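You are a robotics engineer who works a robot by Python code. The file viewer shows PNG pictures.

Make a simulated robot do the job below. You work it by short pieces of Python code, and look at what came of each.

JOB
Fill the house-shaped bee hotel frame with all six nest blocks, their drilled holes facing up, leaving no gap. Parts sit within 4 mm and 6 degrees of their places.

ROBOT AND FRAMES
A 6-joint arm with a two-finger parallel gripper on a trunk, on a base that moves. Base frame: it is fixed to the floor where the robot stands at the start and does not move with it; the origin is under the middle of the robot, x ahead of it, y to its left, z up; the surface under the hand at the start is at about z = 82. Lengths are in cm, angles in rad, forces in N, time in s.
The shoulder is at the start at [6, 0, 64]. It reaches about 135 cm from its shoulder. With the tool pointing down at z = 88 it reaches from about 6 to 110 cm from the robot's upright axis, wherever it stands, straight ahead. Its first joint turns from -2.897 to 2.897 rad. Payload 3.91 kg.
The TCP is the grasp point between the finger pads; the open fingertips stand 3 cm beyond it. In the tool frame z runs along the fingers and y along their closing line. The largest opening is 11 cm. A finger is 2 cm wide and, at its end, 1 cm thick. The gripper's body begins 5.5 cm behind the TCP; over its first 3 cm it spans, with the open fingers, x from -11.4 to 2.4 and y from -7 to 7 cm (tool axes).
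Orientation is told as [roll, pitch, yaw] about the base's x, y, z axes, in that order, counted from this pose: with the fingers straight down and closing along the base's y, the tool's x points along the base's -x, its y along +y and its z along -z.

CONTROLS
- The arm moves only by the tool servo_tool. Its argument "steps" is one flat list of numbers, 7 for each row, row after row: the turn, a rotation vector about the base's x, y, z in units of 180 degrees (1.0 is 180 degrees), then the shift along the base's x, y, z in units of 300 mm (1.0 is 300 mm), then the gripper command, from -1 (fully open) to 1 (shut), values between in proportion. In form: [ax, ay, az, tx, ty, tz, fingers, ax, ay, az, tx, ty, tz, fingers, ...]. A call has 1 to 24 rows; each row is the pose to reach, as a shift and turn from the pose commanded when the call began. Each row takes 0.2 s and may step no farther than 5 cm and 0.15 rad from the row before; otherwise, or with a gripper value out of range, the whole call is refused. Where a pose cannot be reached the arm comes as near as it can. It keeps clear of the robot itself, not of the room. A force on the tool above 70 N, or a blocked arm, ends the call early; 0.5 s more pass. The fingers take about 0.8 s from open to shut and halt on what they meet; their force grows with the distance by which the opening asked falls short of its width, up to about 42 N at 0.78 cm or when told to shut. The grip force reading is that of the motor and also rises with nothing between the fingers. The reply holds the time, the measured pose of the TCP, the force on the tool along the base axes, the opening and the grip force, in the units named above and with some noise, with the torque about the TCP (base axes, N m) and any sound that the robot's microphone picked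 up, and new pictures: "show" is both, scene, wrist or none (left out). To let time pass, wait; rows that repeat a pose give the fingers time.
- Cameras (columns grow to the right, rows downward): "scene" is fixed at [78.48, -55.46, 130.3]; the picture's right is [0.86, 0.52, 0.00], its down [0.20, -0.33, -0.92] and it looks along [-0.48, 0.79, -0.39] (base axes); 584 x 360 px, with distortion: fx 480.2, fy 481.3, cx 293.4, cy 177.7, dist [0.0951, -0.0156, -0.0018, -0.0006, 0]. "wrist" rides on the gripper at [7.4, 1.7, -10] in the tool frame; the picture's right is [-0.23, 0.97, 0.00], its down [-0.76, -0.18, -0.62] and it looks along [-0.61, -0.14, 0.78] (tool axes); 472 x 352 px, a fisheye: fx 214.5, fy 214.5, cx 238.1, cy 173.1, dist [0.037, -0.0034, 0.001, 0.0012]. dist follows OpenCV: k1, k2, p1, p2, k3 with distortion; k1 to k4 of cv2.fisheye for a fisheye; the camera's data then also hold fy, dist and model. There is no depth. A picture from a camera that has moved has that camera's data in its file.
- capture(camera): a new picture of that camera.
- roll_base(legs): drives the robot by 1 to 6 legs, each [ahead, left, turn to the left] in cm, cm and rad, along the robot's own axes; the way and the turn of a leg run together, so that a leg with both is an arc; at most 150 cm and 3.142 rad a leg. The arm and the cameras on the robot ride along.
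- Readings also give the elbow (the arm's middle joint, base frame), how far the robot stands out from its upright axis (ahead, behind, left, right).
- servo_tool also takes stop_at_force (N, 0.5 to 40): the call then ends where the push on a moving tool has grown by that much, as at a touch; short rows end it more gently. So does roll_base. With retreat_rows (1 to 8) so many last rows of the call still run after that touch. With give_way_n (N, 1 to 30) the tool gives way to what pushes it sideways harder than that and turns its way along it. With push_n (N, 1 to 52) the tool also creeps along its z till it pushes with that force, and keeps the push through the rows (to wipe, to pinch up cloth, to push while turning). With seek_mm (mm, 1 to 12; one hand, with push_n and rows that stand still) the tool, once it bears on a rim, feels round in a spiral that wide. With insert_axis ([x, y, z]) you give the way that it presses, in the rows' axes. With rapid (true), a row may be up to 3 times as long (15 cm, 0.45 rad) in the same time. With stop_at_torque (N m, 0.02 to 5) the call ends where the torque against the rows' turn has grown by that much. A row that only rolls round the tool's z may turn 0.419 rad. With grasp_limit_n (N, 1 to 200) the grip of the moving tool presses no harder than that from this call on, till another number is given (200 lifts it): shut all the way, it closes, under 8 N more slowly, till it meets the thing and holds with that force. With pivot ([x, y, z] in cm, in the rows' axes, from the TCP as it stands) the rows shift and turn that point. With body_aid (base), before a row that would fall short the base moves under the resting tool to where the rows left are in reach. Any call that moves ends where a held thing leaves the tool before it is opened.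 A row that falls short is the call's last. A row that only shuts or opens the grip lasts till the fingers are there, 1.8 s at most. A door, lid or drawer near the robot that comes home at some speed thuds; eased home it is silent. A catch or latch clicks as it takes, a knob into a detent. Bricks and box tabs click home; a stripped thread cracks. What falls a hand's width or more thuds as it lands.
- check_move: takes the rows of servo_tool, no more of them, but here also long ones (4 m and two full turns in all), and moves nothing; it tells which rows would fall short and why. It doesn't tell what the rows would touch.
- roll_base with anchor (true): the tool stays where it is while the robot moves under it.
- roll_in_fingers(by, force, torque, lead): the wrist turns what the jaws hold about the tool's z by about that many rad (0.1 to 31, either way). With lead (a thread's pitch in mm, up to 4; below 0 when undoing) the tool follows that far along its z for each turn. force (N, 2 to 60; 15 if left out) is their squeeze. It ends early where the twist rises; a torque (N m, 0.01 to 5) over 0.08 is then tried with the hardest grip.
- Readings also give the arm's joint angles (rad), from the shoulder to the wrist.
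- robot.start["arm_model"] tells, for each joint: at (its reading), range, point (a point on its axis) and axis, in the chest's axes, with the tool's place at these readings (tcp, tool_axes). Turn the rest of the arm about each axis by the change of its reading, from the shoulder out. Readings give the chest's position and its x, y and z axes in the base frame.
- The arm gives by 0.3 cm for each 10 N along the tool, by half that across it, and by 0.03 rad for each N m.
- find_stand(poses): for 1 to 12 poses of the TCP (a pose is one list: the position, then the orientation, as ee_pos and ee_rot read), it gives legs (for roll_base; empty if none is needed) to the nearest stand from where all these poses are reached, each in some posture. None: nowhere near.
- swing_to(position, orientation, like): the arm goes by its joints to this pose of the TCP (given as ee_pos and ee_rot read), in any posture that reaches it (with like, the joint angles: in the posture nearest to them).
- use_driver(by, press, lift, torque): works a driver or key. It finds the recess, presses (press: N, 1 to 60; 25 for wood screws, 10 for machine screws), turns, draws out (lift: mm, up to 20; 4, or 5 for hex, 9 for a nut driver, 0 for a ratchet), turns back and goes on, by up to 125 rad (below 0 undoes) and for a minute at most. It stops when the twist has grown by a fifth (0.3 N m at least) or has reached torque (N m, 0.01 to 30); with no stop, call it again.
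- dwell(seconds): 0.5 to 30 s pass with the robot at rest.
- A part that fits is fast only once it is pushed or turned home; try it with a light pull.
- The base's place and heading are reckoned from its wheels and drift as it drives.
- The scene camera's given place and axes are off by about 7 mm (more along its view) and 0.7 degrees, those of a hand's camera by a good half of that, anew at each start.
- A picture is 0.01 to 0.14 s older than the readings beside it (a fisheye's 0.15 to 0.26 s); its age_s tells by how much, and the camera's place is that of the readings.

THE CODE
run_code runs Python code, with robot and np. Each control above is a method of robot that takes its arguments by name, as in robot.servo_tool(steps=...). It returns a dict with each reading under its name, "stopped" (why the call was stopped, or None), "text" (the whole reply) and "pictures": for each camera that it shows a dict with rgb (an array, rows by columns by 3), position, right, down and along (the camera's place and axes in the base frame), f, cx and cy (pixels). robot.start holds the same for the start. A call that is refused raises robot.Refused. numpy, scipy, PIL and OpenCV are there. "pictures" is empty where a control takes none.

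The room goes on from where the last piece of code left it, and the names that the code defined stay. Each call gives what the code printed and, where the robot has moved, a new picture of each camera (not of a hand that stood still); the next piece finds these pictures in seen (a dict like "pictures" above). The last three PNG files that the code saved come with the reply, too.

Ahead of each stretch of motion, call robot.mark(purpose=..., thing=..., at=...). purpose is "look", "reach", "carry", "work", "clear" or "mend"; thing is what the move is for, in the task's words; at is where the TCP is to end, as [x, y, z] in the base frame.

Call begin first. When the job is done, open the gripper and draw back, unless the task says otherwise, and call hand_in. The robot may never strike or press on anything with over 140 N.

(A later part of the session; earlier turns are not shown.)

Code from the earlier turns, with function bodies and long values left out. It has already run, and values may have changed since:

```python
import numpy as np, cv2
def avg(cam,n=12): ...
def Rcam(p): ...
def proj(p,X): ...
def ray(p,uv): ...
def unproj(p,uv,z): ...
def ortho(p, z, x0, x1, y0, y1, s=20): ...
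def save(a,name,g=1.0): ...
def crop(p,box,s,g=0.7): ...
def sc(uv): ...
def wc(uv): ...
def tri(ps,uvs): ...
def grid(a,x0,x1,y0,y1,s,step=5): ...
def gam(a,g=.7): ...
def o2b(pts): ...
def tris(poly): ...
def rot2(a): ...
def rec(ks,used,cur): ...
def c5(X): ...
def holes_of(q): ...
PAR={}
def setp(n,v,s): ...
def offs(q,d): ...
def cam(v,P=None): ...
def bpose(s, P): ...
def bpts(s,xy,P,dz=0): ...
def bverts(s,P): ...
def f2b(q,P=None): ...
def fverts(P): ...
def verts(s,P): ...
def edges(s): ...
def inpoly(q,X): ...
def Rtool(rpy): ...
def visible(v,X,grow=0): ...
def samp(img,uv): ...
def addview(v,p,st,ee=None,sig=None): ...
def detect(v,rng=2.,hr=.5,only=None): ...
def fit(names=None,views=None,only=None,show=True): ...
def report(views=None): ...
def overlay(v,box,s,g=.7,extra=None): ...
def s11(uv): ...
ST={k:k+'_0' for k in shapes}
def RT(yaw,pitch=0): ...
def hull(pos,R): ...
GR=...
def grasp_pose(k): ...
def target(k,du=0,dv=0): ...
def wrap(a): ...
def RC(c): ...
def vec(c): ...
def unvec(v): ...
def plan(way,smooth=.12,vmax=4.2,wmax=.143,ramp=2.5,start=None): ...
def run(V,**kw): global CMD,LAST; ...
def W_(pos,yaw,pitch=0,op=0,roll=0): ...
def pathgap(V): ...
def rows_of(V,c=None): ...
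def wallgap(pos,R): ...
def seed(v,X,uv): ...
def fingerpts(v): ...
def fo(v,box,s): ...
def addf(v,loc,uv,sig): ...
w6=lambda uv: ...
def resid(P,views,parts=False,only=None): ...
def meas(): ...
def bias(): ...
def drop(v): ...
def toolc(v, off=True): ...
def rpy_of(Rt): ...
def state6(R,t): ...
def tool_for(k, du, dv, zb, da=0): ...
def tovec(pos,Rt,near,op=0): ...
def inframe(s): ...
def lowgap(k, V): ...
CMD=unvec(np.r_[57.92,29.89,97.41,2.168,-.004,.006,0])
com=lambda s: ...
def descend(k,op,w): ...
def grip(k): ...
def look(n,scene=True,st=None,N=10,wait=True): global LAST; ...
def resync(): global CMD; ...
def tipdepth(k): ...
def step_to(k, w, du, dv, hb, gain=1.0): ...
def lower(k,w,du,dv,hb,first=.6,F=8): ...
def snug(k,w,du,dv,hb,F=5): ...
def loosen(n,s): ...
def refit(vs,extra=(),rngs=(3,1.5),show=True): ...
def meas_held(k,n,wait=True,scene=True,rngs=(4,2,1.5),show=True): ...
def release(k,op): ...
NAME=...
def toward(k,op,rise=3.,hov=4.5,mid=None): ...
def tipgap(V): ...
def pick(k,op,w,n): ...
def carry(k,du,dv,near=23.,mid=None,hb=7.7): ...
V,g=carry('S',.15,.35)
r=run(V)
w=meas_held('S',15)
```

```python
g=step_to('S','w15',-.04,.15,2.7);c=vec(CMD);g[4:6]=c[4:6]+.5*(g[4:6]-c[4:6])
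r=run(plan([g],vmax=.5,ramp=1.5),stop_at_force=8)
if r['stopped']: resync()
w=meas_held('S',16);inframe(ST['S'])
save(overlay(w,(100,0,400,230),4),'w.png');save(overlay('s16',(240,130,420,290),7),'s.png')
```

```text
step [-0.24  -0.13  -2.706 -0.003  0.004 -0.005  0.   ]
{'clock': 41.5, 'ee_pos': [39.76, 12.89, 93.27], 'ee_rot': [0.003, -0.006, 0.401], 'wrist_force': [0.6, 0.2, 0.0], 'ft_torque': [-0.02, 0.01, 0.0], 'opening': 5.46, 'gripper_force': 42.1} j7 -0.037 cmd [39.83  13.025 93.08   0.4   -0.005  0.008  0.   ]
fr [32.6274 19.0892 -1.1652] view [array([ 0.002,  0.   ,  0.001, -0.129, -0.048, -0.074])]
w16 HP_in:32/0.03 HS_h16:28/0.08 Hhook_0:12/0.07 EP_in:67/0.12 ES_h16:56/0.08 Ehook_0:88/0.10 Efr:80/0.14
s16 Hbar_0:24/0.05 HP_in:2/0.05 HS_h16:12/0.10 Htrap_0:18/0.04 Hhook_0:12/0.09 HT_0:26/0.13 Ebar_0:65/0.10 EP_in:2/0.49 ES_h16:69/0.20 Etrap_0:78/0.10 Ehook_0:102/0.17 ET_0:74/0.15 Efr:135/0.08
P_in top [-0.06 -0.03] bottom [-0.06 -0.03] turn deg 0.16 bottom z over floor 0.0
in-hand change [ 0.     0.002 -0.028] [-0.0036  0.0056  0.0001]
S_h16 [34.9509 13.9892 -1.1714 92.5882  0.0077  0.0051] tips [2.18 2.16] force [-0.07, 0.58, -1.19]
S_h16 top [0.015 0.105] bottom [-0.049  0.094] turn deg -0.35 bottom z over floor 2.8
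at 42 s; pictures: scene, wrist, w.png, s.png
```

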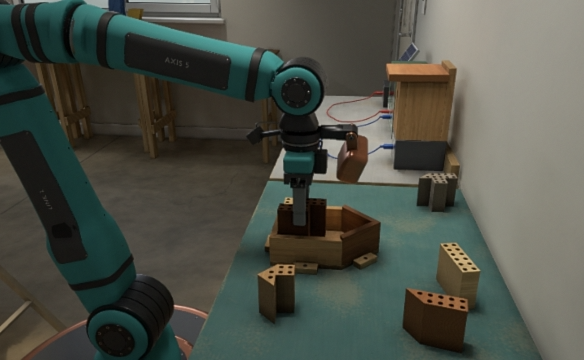

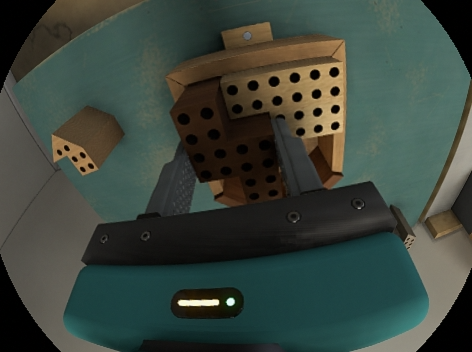

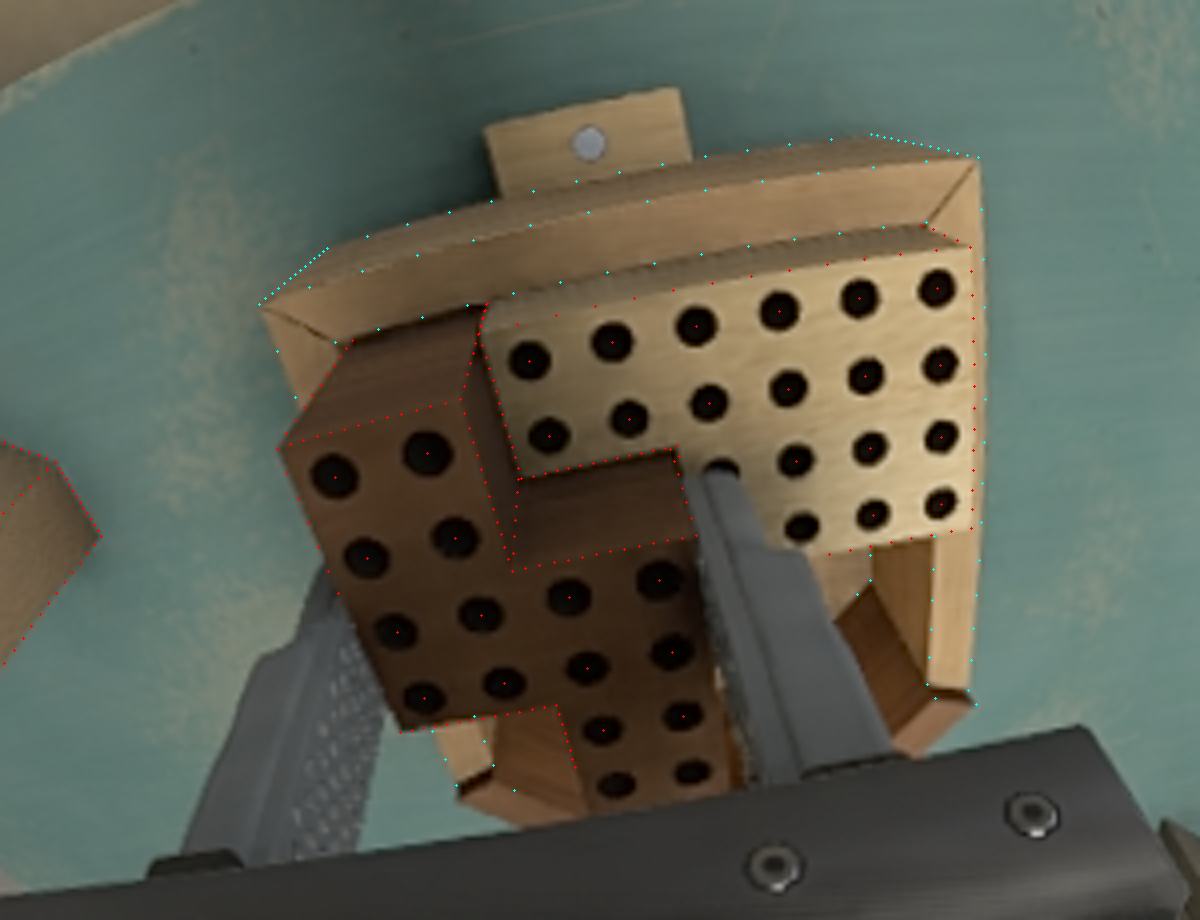

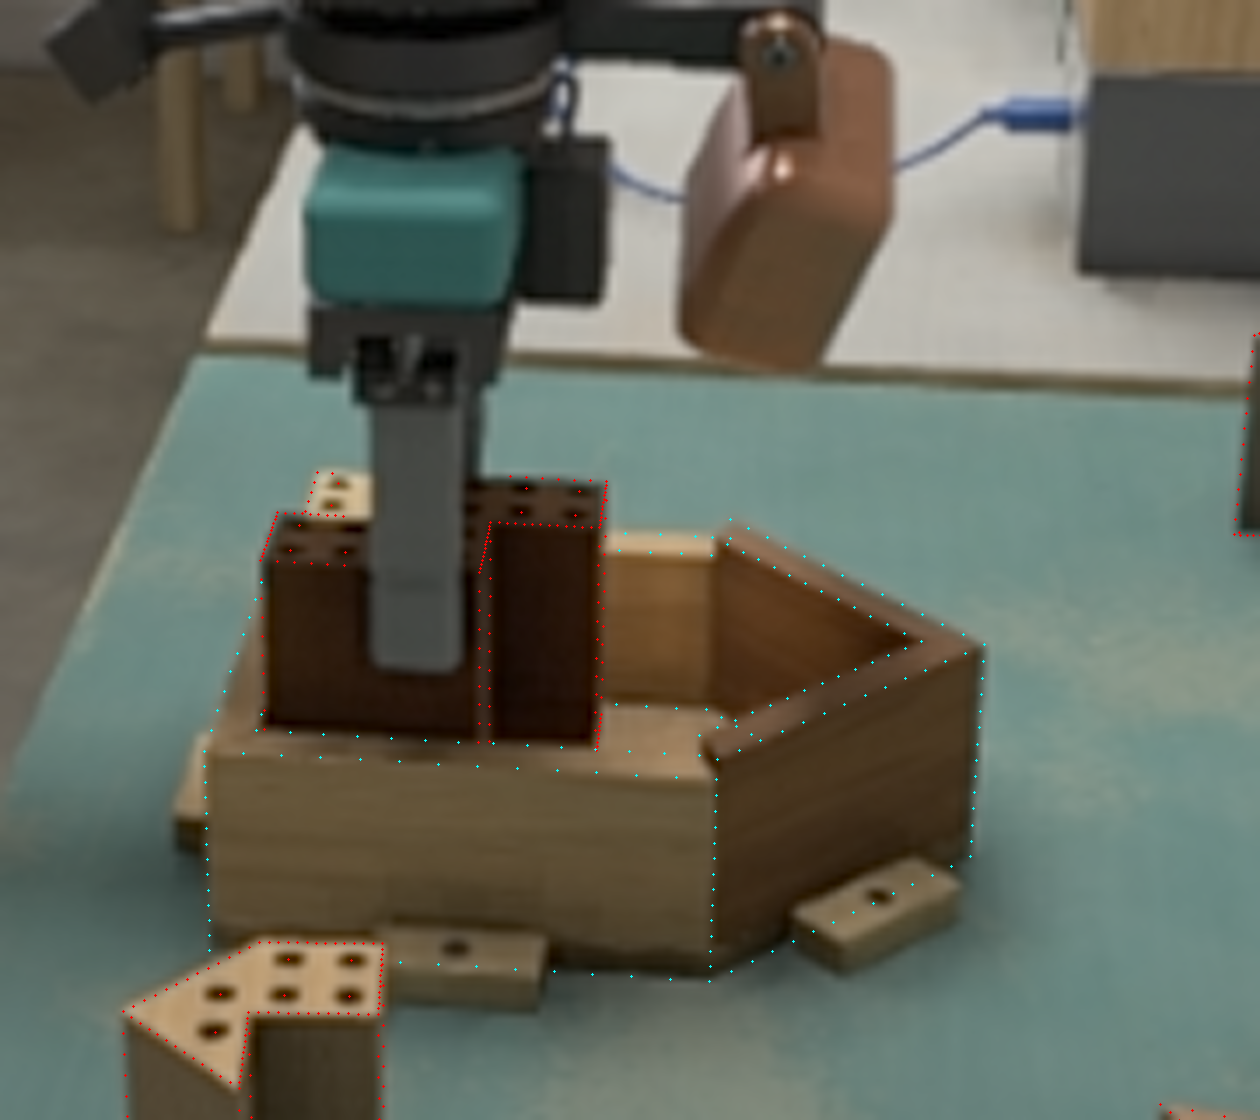

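```python
r=snug('S','w16',.04,-.11,2.5,F=4)
print(np.array(r['wrist_force'][:2])@rot2(PAR['fr'][2]))
PAR[ST['S']][:3]=target('S',0,-.05)
release('S',6.6)
GR['hook']=((1.149,1.351),-45,0,2.0,2.12)
V,p=toward('hook',7.8,rise=2.2);print(len(V),tipgap(V[2:]),pathgap(V),V[:3].round(2))
robot.mark(purpose='reach',thing=NAME['hook'],at=[float(x) for x in p])
r=run(V);look(17);refit(['w17','s17'])
save(overlay('w17',(0,0,472,230),3),'w.png');save(overlay('s17',(240,160,420,330),7),'s.png')
```

```text
step [-0.192 -0.103 -0.301  0.006 -0.002 -0.009  0.   ]
{'clock': 43.0, 'ee_pos': [39.52, 12.86, 93.06], 'ee_rot': [-0.005, -0.009, 0.408], 'wrist_force': [2.3, -0.6, -0.7], 'ft_torque': [-0.01, -0.12, 0.01], 'opening': 5.46, 'gripper_force': 41.7} j7 -0.038 cmd [39.639 12.922 92.78   0.407 -0.006 -0.001  0.   ]
[1.4587365  1.87672262]
{'clock': 43.8, 'ee_pos': [39.53, 12.87, 93.0], 'ee_rot': [-0.005, -0.002, 0.41], 'wrist_force': [0.9, 0.2, 0.0], 'ft_torque': [0.0, 0.01, 0.01], 'opening': 6.56, 'gripper_force': 0.1} j7 -0.037 cmd [39.639 12.922 92.78   0.407 -0.006 -0.001  6.6  ]
8 3.6612467780524014 20.462172231080018 [[39.73 12.64 93.9   0.39 -0.01 -0.    6.6 ]
 [40.13 11.33 95.72  0.33 -0.01 -0.    6.65]
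 [40.96  8.68 96.43  0.21 -0.   -0.    6.85]]
{'clock': 45.9, 'ee_pos': [44.16, -2.51, 94.52], 'ee_rot': [-0.006, 0.001, -0.293], 'wrist_force': [-0.1, -0.9, -0.4], 'ft_torque': [-0.01, 0.03, 0.03], 'opening': 7.84, 'gripper_force': 0.0} j7 0.23 cmd [44.401 -2.386 94.319 -0.295  0.     0.     7.8  ]
fr [32.6555 19.0771 -1.1684] view [array([-0.001,  0.   , -0.001,  0.01 ,  0.021, -0.02 ])]
w17 Hbar_0:4/0.17 HS_in:4/2.98 Hhook_0:12/0.13 Ebar_0:38/0.26 ES_in:26/0.19 Ehook_0:81/0.07 Efr:90/0.11
s17 Hbar_0:24/0.05 Htrap_0:18/0.04 Hhook_0:12/0.06 HT_0:26/0.13 Ebar_0:64/0.10 Etrap_0:78/0.10 Ehook_0:83/0.16 ET_0:74/0.14 Efr:45/0.17
P_in top [-0.091 -0.037] bottom [-0.091 -0.037] turn deg 0.35 bottom z over floor 0.0
S_in top [-0.021  0.098] bottom [-0.021  0.098] turn deg -0.53 bottom z over floor 0.0
at 46 s; pictures: scene, wrist, w.png, s.png
```

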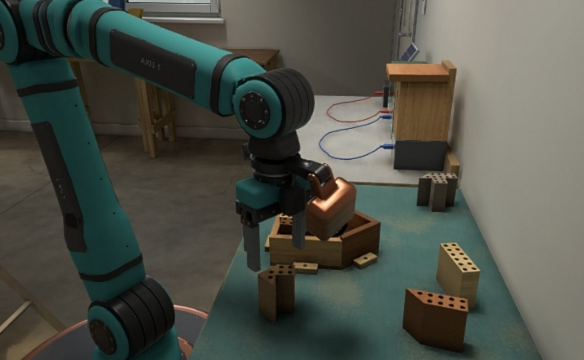

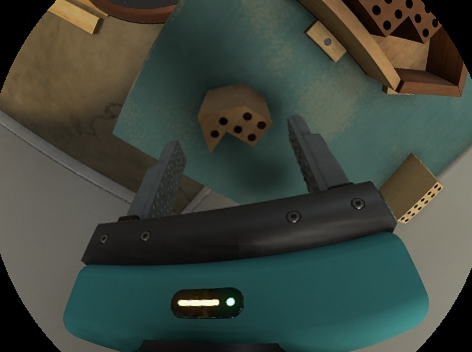

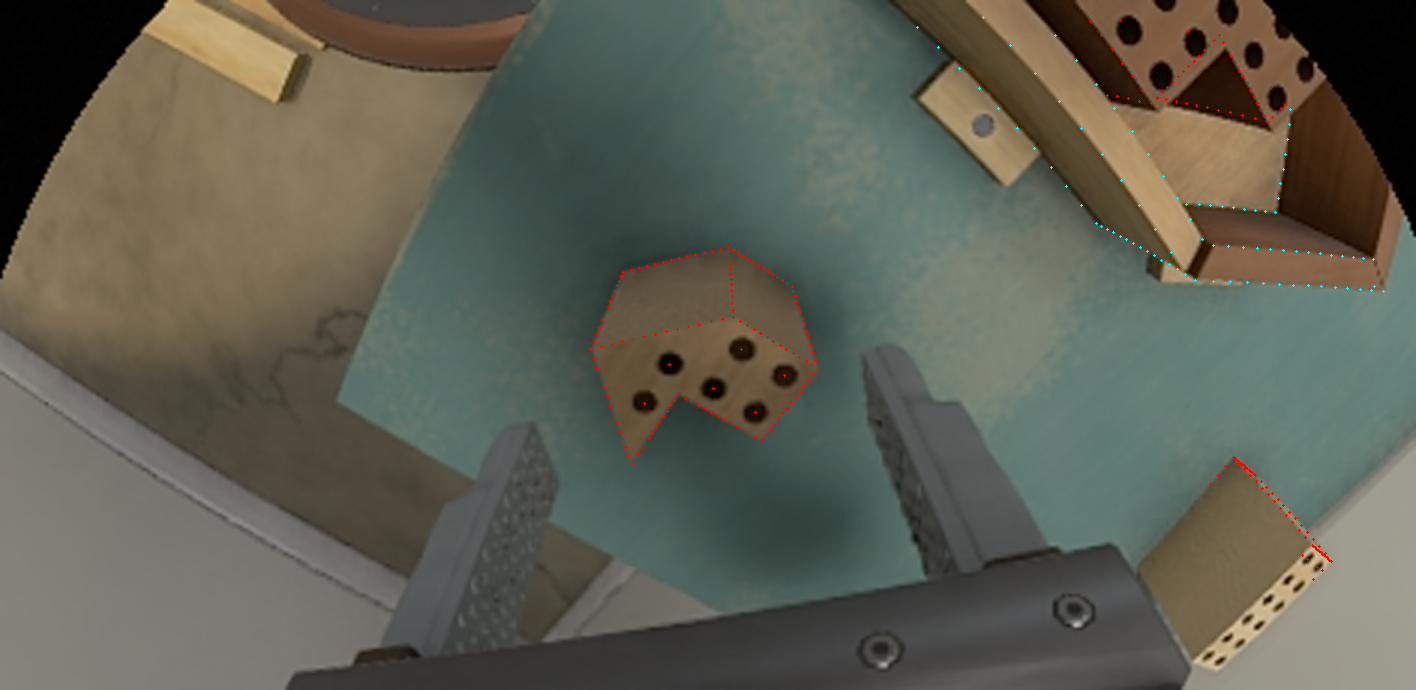

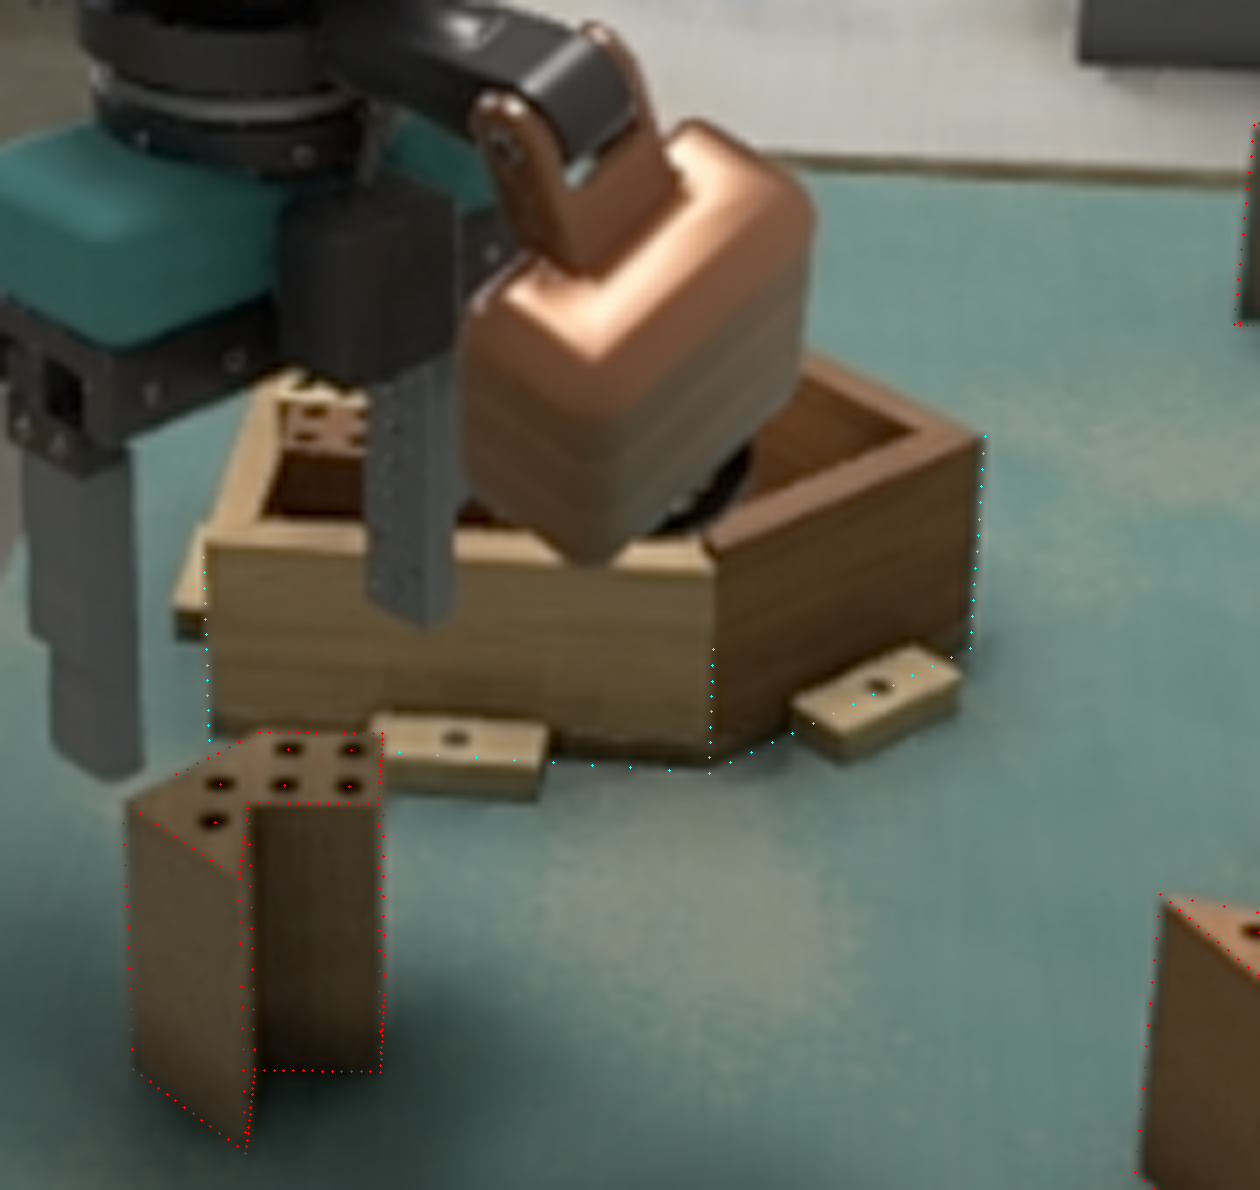

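```python
w=pick('hook',7.8,'w17',18)
save(overlay(w,(100,20,400,230),4),'w.png')
```

```text
step [ 0.169  0.131 -4.582 -0.001 -0.001  0.004  0.   ]
{'clock': 47.6, 'ee_pos': [44.27, -2.28, 89.92], 'ee_rot': [-0.001, -0.001, -0.293], 'wrist_force': [-0.4, 0.5, 0.3], 'ft_torque': [-0.01, -0.03, 0.04], 'opening': 7.84, 'gripper_force': 0.1} j7 0.234 cmd [44.57  -2.255 89.737 -0.296 -0.001  0.004  7.8  ]
{'clock': 48.6, 'ee_pos': [44.28, -2.27, 89.91], 'ee_rot': [-0.003, 0.001, -0.293], 'wrist_force': [0.5, 0.5, -0.3], 'ft_torque': [0.01, -0.03, -0.03], 'opening': 5.7, 'gripper_force': 41.8} j7 0.234 cmd [44.57  -2.255 89.737 -0.296 -0.001  0.004  0.   ]
hook_h18 [43.3489 -7.2178  0.4786 88.8365  0.0002  0.0013] tips [1.9 1.9] force [0.03, -0.18, 0.0]
{'clock': 49.6, 'ee_pos': [44.47, -2.19, 90.99], 'ee_rot': [-0.003, 0.001, -0.293], 'wrist_force': [0.0, 0.2, -0.2], 'ft_torque': [-0.01, 0.04, 0.02], 'opening': 5.7, 'gripper_force': 41.8} j7 0.236 cmd [44.57  -2.255 90.937 -0.296 -0.001  0.004  0.   ]
in-hand change [ 0.005  0.002 -0.006] [-0.0009 -0.0004 -0.0005]
hook_h19 [43.3253 -7.1701  0.4801 89.9861  0.0013  0.0007] tips [1.91 1.91] force [-0.1, -0.28, -0.46]
at 50 s; pictures: scene, wrist, w.png
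```

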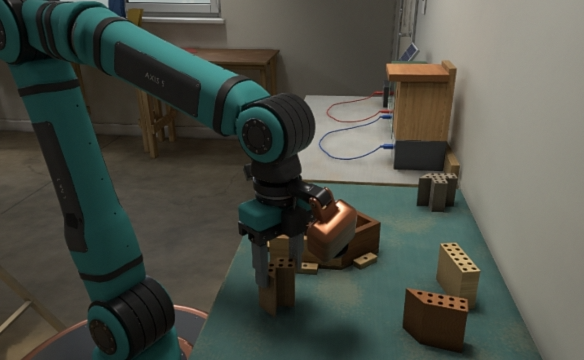

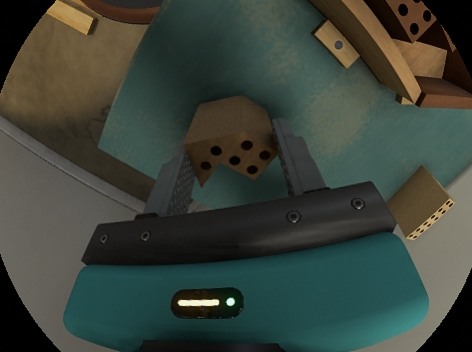

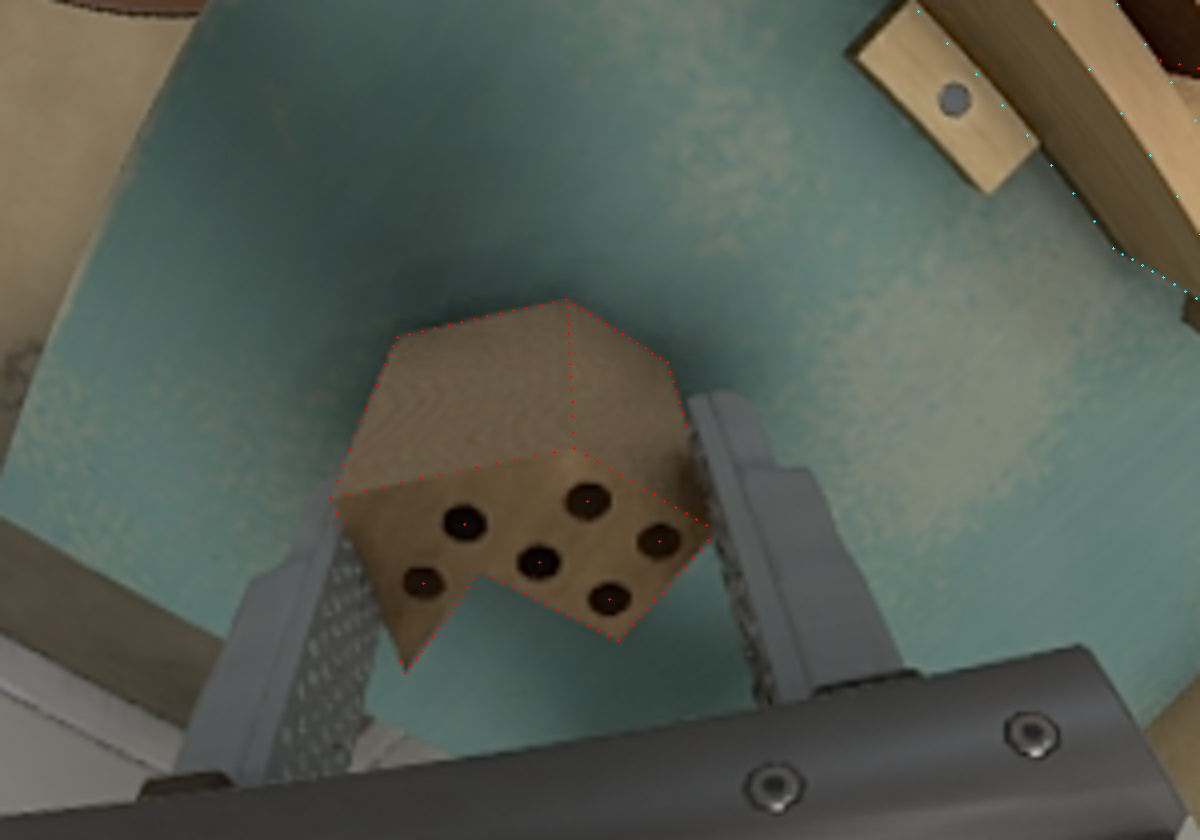

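```python
def ss(s,a,b):
    t=np.clip((s-a)/(b-a),0,1);return t*t*(3-2*t)
def flow(g,zt,up=.3,xy=(.12,.97),rot=(0,1),down=.8,bow=None,op=(.2,.7),pit=(.3,1),vmax=3.4):
    c0=vec(CMD);s=np.linspace(0,1,60)[1:,None];W=c0+(g-c0)*np.clip((s-rot[0])/(rot[1]-rot[0]),0,1);f=ss(s,*xy)
    W[:,:2]=c0[:2]+(g-c0)[:2]*f+(0 if bow is None else np.array(bow)*4*f*(1-f))
    u=np.clip(s/up,0,1);W[:,2:3]=c0[2]+(zt-c0[2])*(1-(1-u)**2)+(g[2]-zt)*ss(s,down,1);W[:,6:7]=c0[6]+(g-c0)[6]*ss(s,*op);W[:,4:5]=c0[4]+(g-c0)[4]*ss(s,*pit)
    return plan(list(W),smooth=0,vmax=vmax,wmax=.147,ramp=2.2)
g=tovec(*tool_for('hook',0,-.4,PAR['zf'][0]+6.4),np.radians(158))
V=flow(g,g[2]+1.5);print(len(V),pathgap(V),lowgap('hook',V));assert pathgap(V)>1.5 and lowgap('hook',V)>.5
print(robot.check_move(steps=rows_of(V[:24]))['text'])
r=run(V);assert not r['stopped']
w=meas_held('hook',20);inframe(ST['hook'])
save(overlay(w,(100,0,400,230),4),'w.png');save(overlay('s20',(240,130,420,290),7),'s.png')
```

```text
23 18.72902354145338 0.6872945763359866
every row is in reach
{'clock': 55.2, 'ee_pos': [47.44, 18.18, 97.4], 'ee_rot': [-0.015, 0.0, 2.775], 'wrist_force': [0.4, -0.2, -1.0], 'ft_torque': [-0.01, 0.0, 0.01], 'opening': 5.7, 'gripper_force': 42.2} j7 -2.368 cmd [47.434 18.181 97.242  2.774 -0.001 -0.004  0.   ]
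fr [32.6831 19.0997 -1.1721] view [array([-0.001, -0.001,  0.001,  0.096,  0.015, -0.035])]
w20 HP_in:8/0.07 HS_in:16/0.05 Hhook_h20:12/0.04 HT_0:26/0.04 EP_in:25/0.06 ES_in:67/0.11 Ehook_h20:83/0.09 ET_0:100/0.09 Efr:101/0.12
s20 Hbar_0:24/0.05 HP_in:40/0.05 HS_in:32/0.09 Htrap_0:18/0.04 Hhook_h20:4/0.20 HT_0:26/0.11 Ebar_0:65/0.09 EP_in:34/0.27 ES_in:55/0.26 Etrap_0:78/0.10 Ehook_h20:35/0.09 ET_0:74/0.15 Efr:126/0.14
P_in top [-0.051 -0.041] bottom [-0.051 -0.041] turn deg 0.32 bottom z over floor 0.0
S_in top [-0.031  0.474] bottom [-0.031  0.474] turn deg -0.62 bottom z over floor 0.0
in-hand change [ 0.028  0.003 -0.01 ] [ 0.0005 -0.0024  0.0035]
hook_h20 [48.9162 22.8499 -2.7391 96.3927  0.0102 -0.0023] tips [1.92 1.92] force [0.09, 0.22, -0.51]
hook_h20 top [ 0.051 -0.415] bottom [-0.009 -0.372] turn deg 0.22 bottom z over floor 6.59
at 56 s; pictures: scene, wrist, w.png, s.png
```

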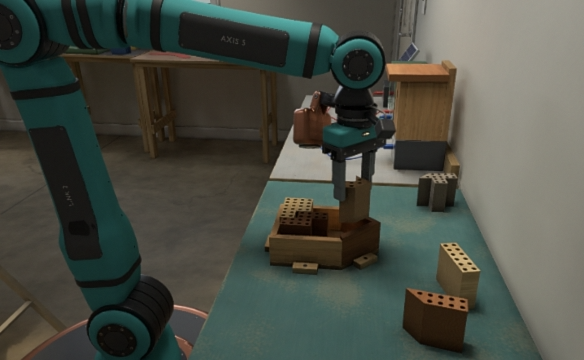

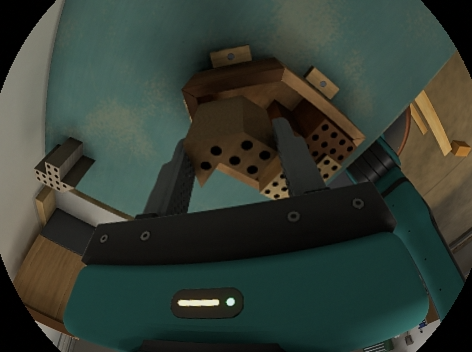

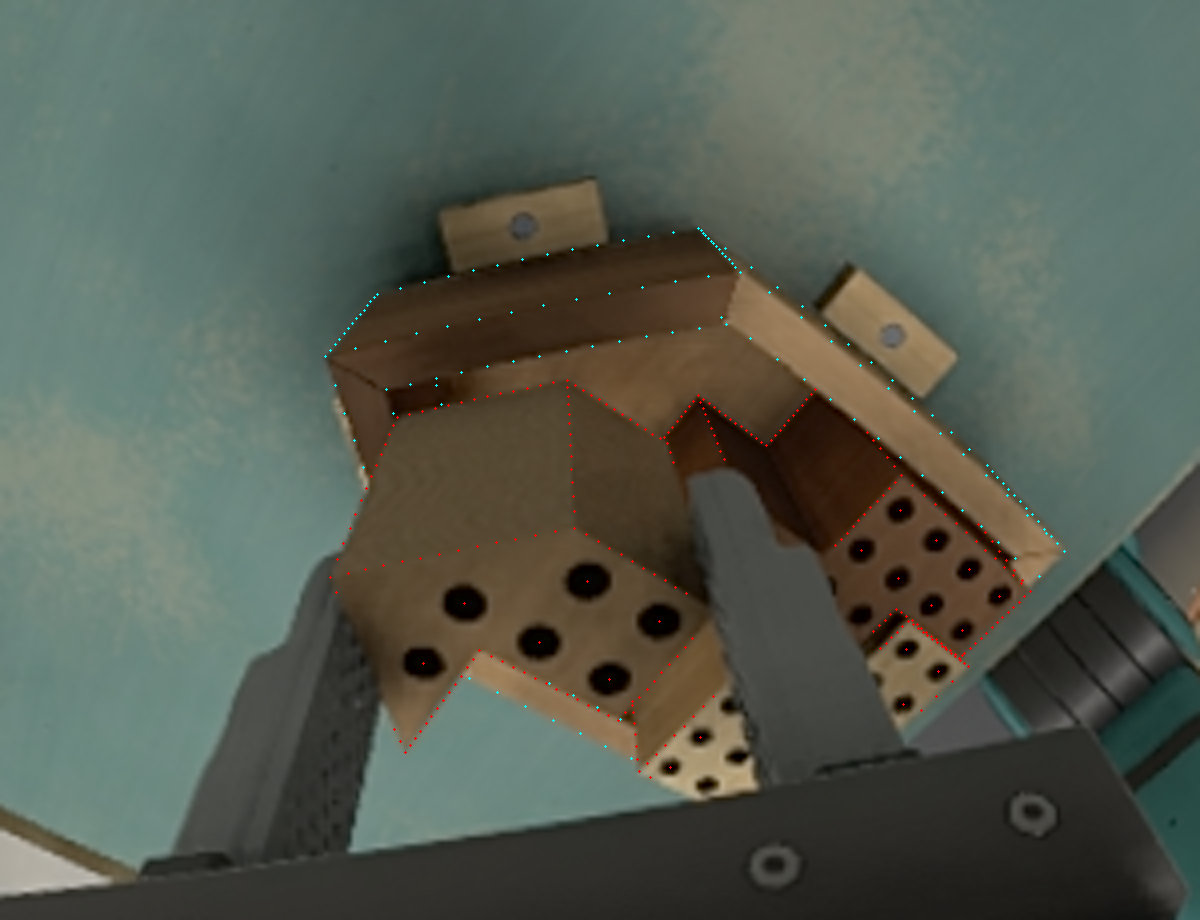

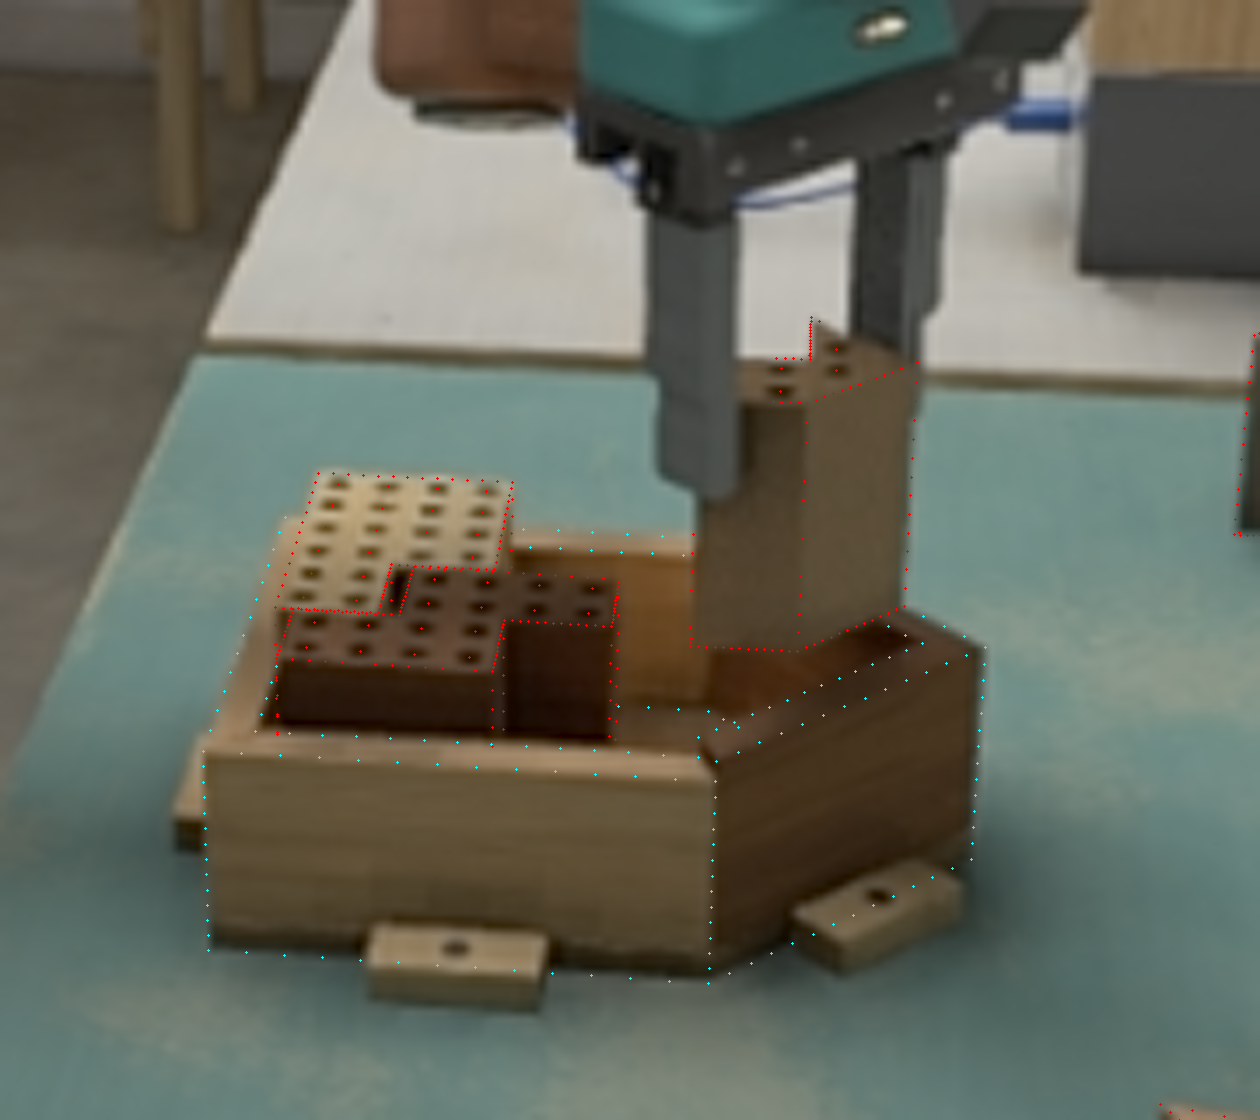

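```python
a=step_to('hook','w20',0,-1.8,2.8);b=step_to('hook','w20',0,-3.05,2.7);c=vec(CMD)
for x in(a,b): x[4:6]=c[4:6]+.5*(x[4:6]-c[4:6])
robot.mark(purpose='mend',thing=NAME['S'],at=[float(x) for x in b[:3]])
V=np.vstack([plan([a],vmax=.5,ramp=1.5)[:-1],[a+(b-a)*f for f in(0,.25,.5,.7,.85,1)]])
r=run(V,stop_at_force=3)
if r['stopped']: resync()
PAR['S_in'][:2]=target('S',0,.05)[:2]
w=meas_held('hook',21);inframe(ST['hook'])
save(overlay(w,(100,0,400,230),4),'w.png');save(overlay('s21',(240,130,420,290),7),'s.png')
```

```text
step [-1.296 -0.481 -3.786 -0.004  0.002  0.01   0.   ]
step [-2.448 -0.966 -3.886 -0.004  0.002  0.01   0.   ]
STOPPED clock: 59.5
ee_pos: [45.04, 17.16, 93.66]
ee_rot: [-0.007, -0.004, 2.776]
wrist_force: [0.3, -0.8, -0.7]
ft_torque: [0.04, -0.08, 0.0]
opening: 5.7
gripper_force: 42.0
joint angles: [-0.412, -0.279, 0.0, 2.08, 0.007, 1.337, -2.365]
elbow: [-4.85, -4.85, 122.31]
joints allow a turn about the tool's z of: [5.236, -0.524]
robot x, y, heading: [-0.07, -0.03, -0.001]
stands out: [54.0, 30.5, 30.5, 30.5]
chest position: [6.09, 0.01, 63.93]
chest axes: [[1.0, 0.0, -0.0017], [0.0, 1.0, -0.0003], [0.0017, 0.0003, 1.0]]
stopped in row 14: the force on the tool changed by as much as was asked; the commanded pose now lies on the row's line, as far along as the tool got
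fr [32.6572 19.0983 -1.1693] view [array([-0.002,  0.   , -0.   ,  0.128,  0.008,  0.01 ])]
w21 HS_in:14/0.07 Hhook_h21:12/0.05 HT_0:26/0.05 EP_in:21/0.10 ES_in:66/0.12 Ehook_h21:56/0.08 ET_0:100/0.07 Efr:111/0.14
s21 Hbar_0:24/0.05 HP_in:40/0.06 HS_in:24/0.09 Htrap_0:18/0.04 Hhook_h21:8/0.04 HT_0:26/0.13 Ebar_0:64/0.09 EP_in:24/0.26 ES_in:42/0.20 Etrap_0:78/0.09 Ehook_h21:25/0.11 ET_0:74/0.14 Efr:126/0.13
P_in top [-0.037 -0.029] bottom [-0.037 -0.029] turn deg -0.02 bottom z over floor 0.0
S_in top [-0.027 -0.065] bottom [-0.027 -0.065] turn deg 0.39 bottom z over floor 0.0
in-hand change [ 0.003  0.002 -0.018] [ 0.0001 -0.0007 -0.0012]
hook_h21 [46.5116 21.9323 -2.7393 92.6142  0.0062  0.003 ] tips [1.93 1.94] force [0.63, 0.28, -0.41]
hook_h21 top [ 0.001 -2.98 ] bottom [-0.047 -2.983] turn deg 0.05 bottom z over floor 2.84
at 60 s; pictures: scene, wrist, w.png, s.png
```

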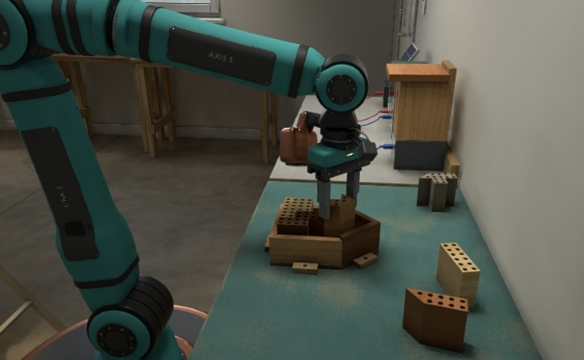

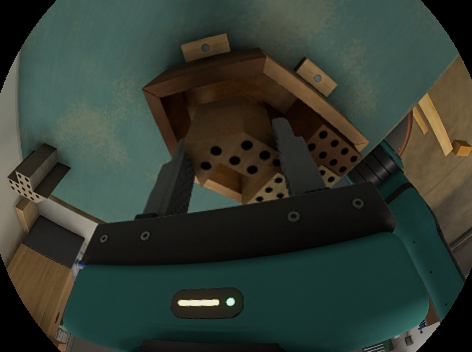

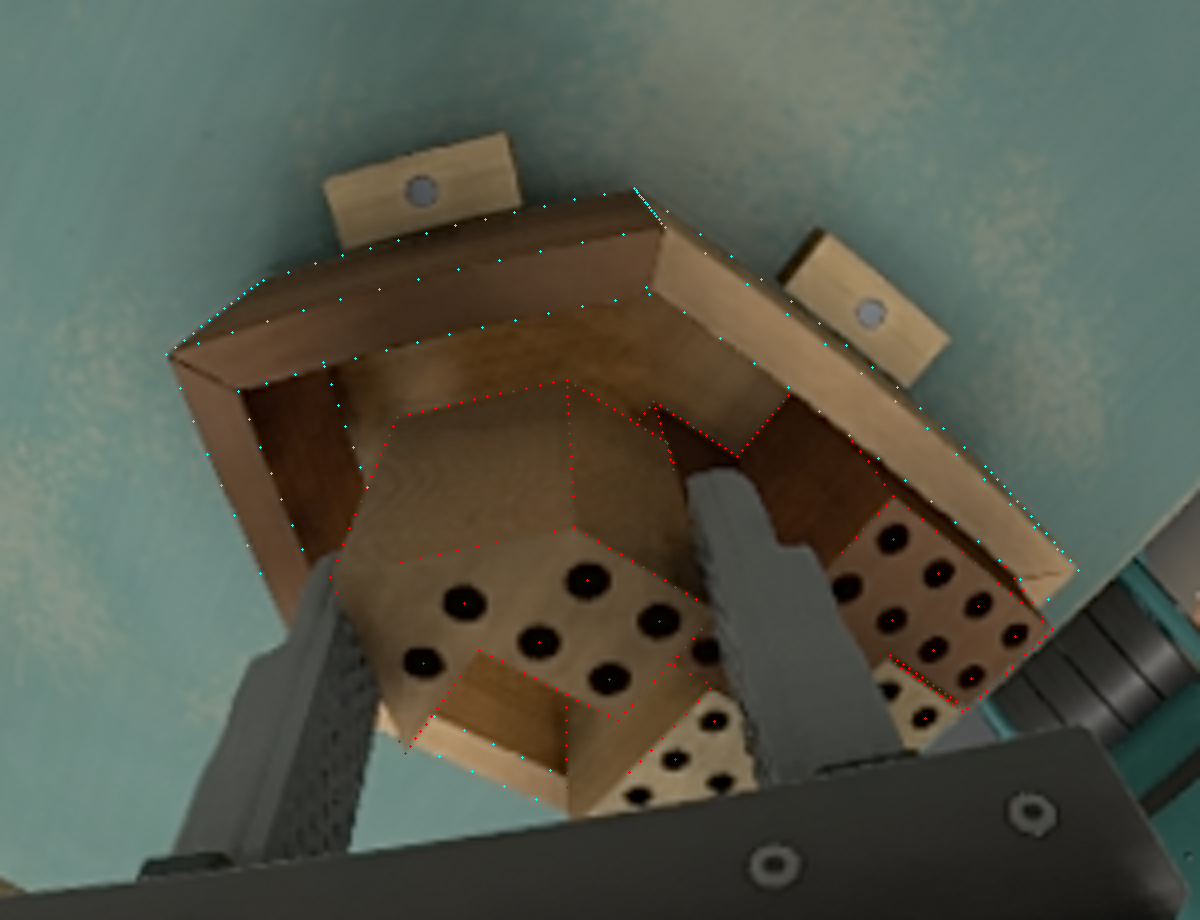

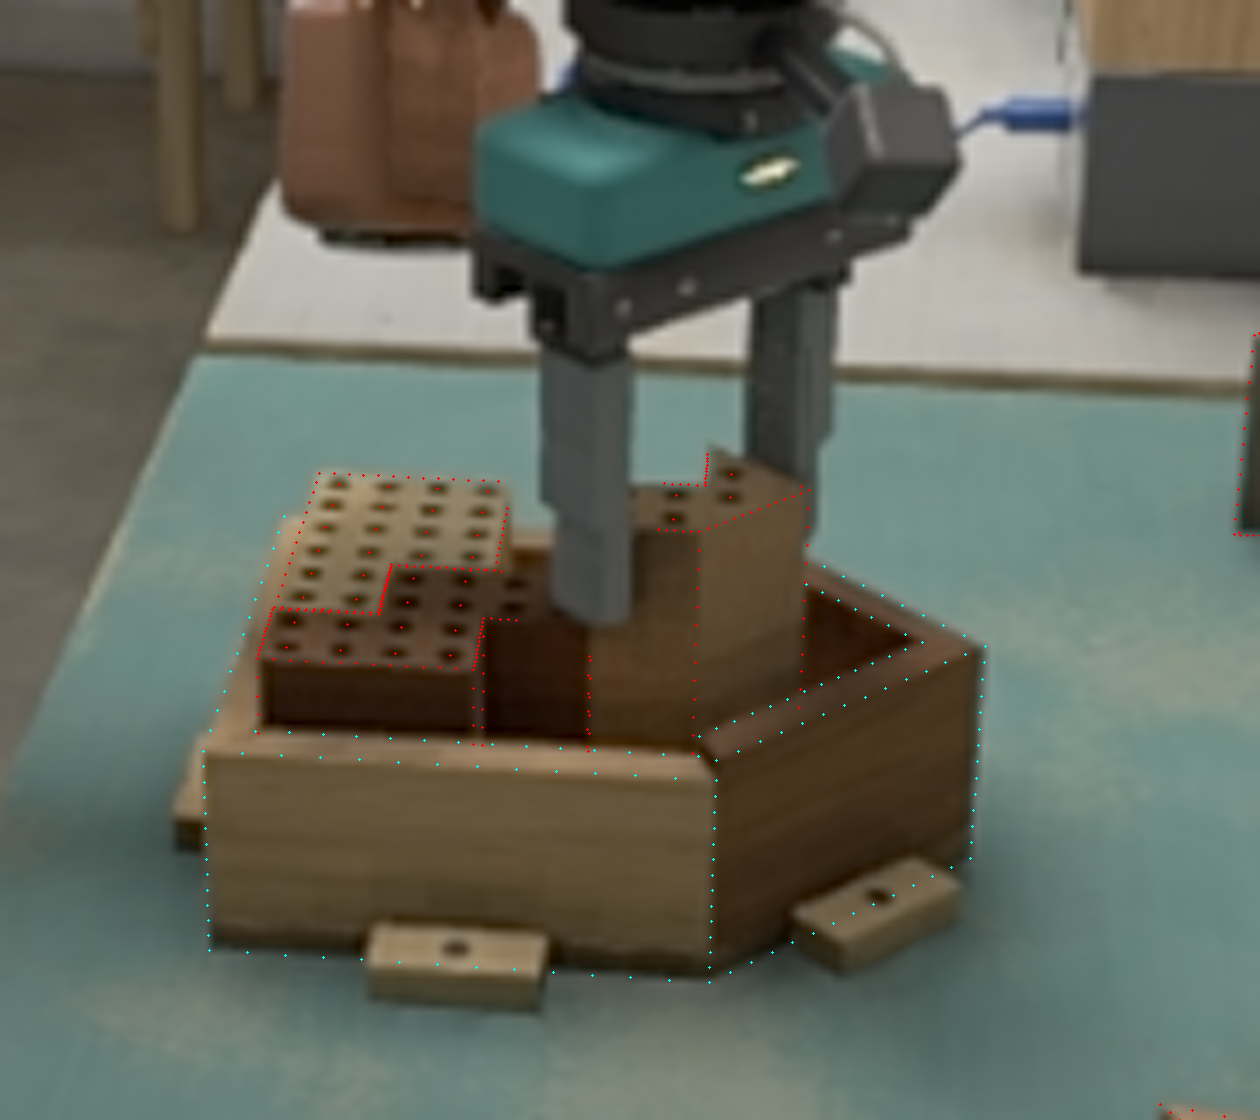

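```python
robot.mark(purpose='carry',thing=NAME['hook'],at=[float(x) for x in tool_for('hook',0,0,PAR['zf'][0]+.8)[0]])
a=step_to('hook','w21',0,-1.4,2.6);b=step_to('hook','w21',0,-.15,.95);c=vec(CMD)
for x in(a,b): x[4:6]=c[4:6]+.6*(x[4:6]-c[4:6])
r=run(plan([a,b],smooth=.1,vmax=.5,ramp=1.5),stop_at_force=4)
if r['stopped']: resync()
w=meas_held('hook',22);inframe(ST['hook'])
save(overlay(w,(100,0,400,230),4),'w.png')
```

```text
step [ 1.451  0.625 -0.234 -0.001  0.005  0.005  0.   ]
step [ 2.601  1.114 -1.884 -0.001  0.005  0.005  0.   ]
{'clock': 62.0, 'ee_pos': [47.64, 18.32, 91.55], 'ee_rot': [-0.001, 0.0, 2.776], 'wrist_force': [-0.3, -0.2, -0.2], 'ft_torque': [-0.03, -0.01, 0.0], 'opening': 5.7, 'gripper_force': 42.1} j7 -2.36 cmd [47.641 18.274 91.776  2.775 -0.001 -0.004  0.   ]
fr [32.6674 19.1032 -1.1706] view [array([-0.   , -0.   ,  0.   ,  0.096, -0.033, -0.027])]
w22 HS_in:2/0.06 Hhook_h22:12/0.08 HT_0:26/0.07 EP_in:2/0.16 ES_in:34/0.07 Ehook_h22:63/0.06 ET_0:116/0.07 Efr:95/0.13
s22 Hbar_0:24/0.05 HP_in:40/0.06 HS_in:32/0.10 Htrap_0:18/0.04 Hhook_h22:4/0.13 HT_0:26/0.11 Ebar_0:63/0.10 EP_in:28/0.21 ES_in:61/0.19 Etrap_0:78/0.10 Ehook_h22:17/0.12 ET_0:74/0.14 Efr:117/0.14
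P_in top [-0.02  -0.031] bottom [-0.02  -0.031] turn deg 0.14 bottom z over floor 0.0
S_in top [-0.031 -0.072] bottom [-0.031 -0.072] turn deg 0.9 bottom z over floor 0.0
in-hand change [-0.007 -0.003  0.011] [ 0.003  -0.0016  0.0024]
hook_h22 [49.145  23.0106 -2.7414 90.5479  0.0006  0.0018] tips [1.91 1.91] force [0.02, 0.04, -0.44]
hook_h22 top [ 0.014 -0.145] bottom [ 0.005 -0.156] turn deg -0.0 bottom z over floor 0.79
at 63 s; pictures: scene, wrist, w.png
```

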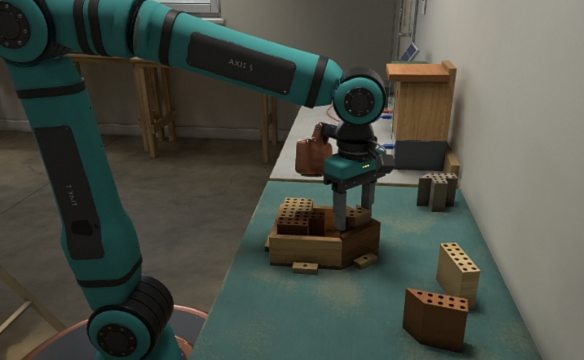

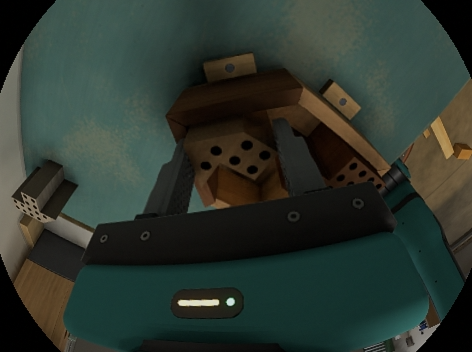

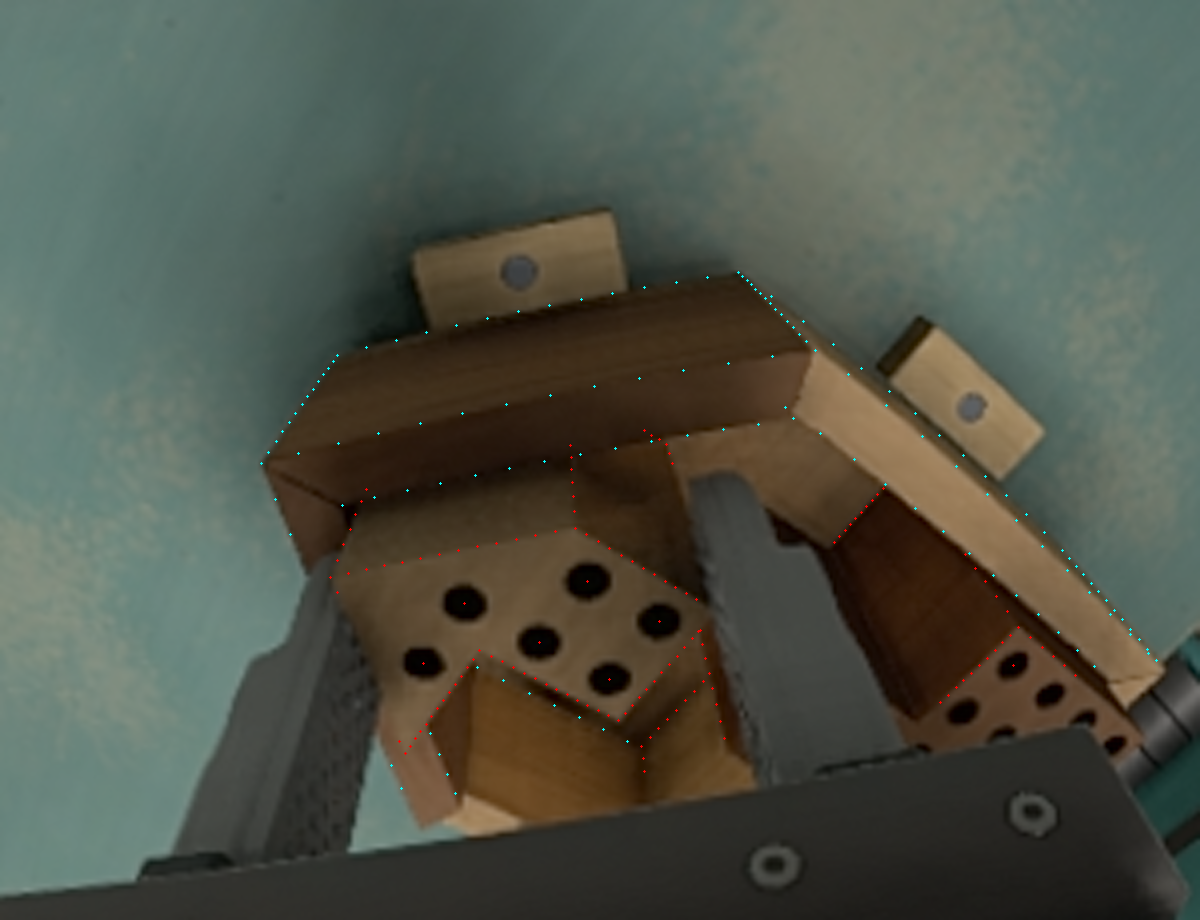

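```python
r=snug('hook','w22',0,.13,.76,F=3)
print(np.array(r['wrist_force'][:2])@rot2(PAR['fr'][2]))
PAR[ST['hook']][:3]=target('hook',0,.08)
release('hook',6.7)
GR['T']=((1.6,1.),180,np.radians(13),1.9,2)
p,y,pt=grasp_pose('T');g=W_(p+[0,0,4.6],y,pt,7.4)
V=flow(g,g[2]+1.8,up=.3,xy=(.13,1.),rot=(0.1,1),pit=(.15,.8),vmax=3.2);print(len(V),tipgap(V[2:]),pathgap(V),wallgap(p,RT(y,pt)),V[:4].round(2))
chk=robot.check_move(steps=rows_of(V))['text'];print(chk);assert 'every row' in chk and pathgap(V)>.8
robot.mark(purpose='reach',thing=NAME['T'],at=[float(x) for x in p])
r=run(V);look(23);refit(['w23','s23'])
save(overlay('w23',(0,0,472,230),3),'w.png');save(overlay('s23',(240,60,520,290),5),'s.png')
```

```text
step [ 0.246  0.12  -0.033  0.     0.002 -0.     0.   ]
{'clock': 63.6, 'ee_pos': [47.8, 18.46, 91.63], 'ee_rot': [0.001, -0.001, 2.776], 'wrist_force': [-0.7, 0.4, 0.5], 'ft_torque': [-0.02, 0.04, 0.03], 'opening': 5.7, 'gripper_force': 42.0} j7 -2.358 cmd [47.888 18.394 91.743  2.775  0.001 -0.004  0.   ]
[-0.64111062 -0.48885291]
{'clock': 64.2, 'ee_pos': [47.8, 18.43, 91.63], 'ee_rot': [-0.006, 0.005, 2.777], 'wrist_force': [0.5, -0.6, -0.7], 'ft_torque': [-0.01, 0.02, 0.02], 'opening': 6.7, 'gripper_force': 0.1} j7 -2.36 cmd [47.888 18.394 91.743  2.775  0.001 -0.004  6.7  ]
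12 3.4083885959980904 0.5856558203496292 0.5856558203496292 [[47.89 18.39 93.18  2.78  0.   -0.    6.7 ]
 [47.98 18.74 95.61  2.86  0.   -0.    6.7 ]
 [48.76 21.56 96.24  2.98  0.04 -0.    6.79]
 [49.6  24.62 96.24  3.06  0.07 -0.    6.94]]
every row is in reach
Traceback (most recent call last):
  File "code36", line 9, in <module>
    chk=robot.check_move(steps=rows_of(V))['text'];print(chk);assert 'every row' in chk and pathgap(V)>.8
                                                                     ^^^^^^^^^^^^^^^^^^^^^^^^^^^^^^^^^^^^
AssertionError
at 64 s; pictures: scene, wrist
```

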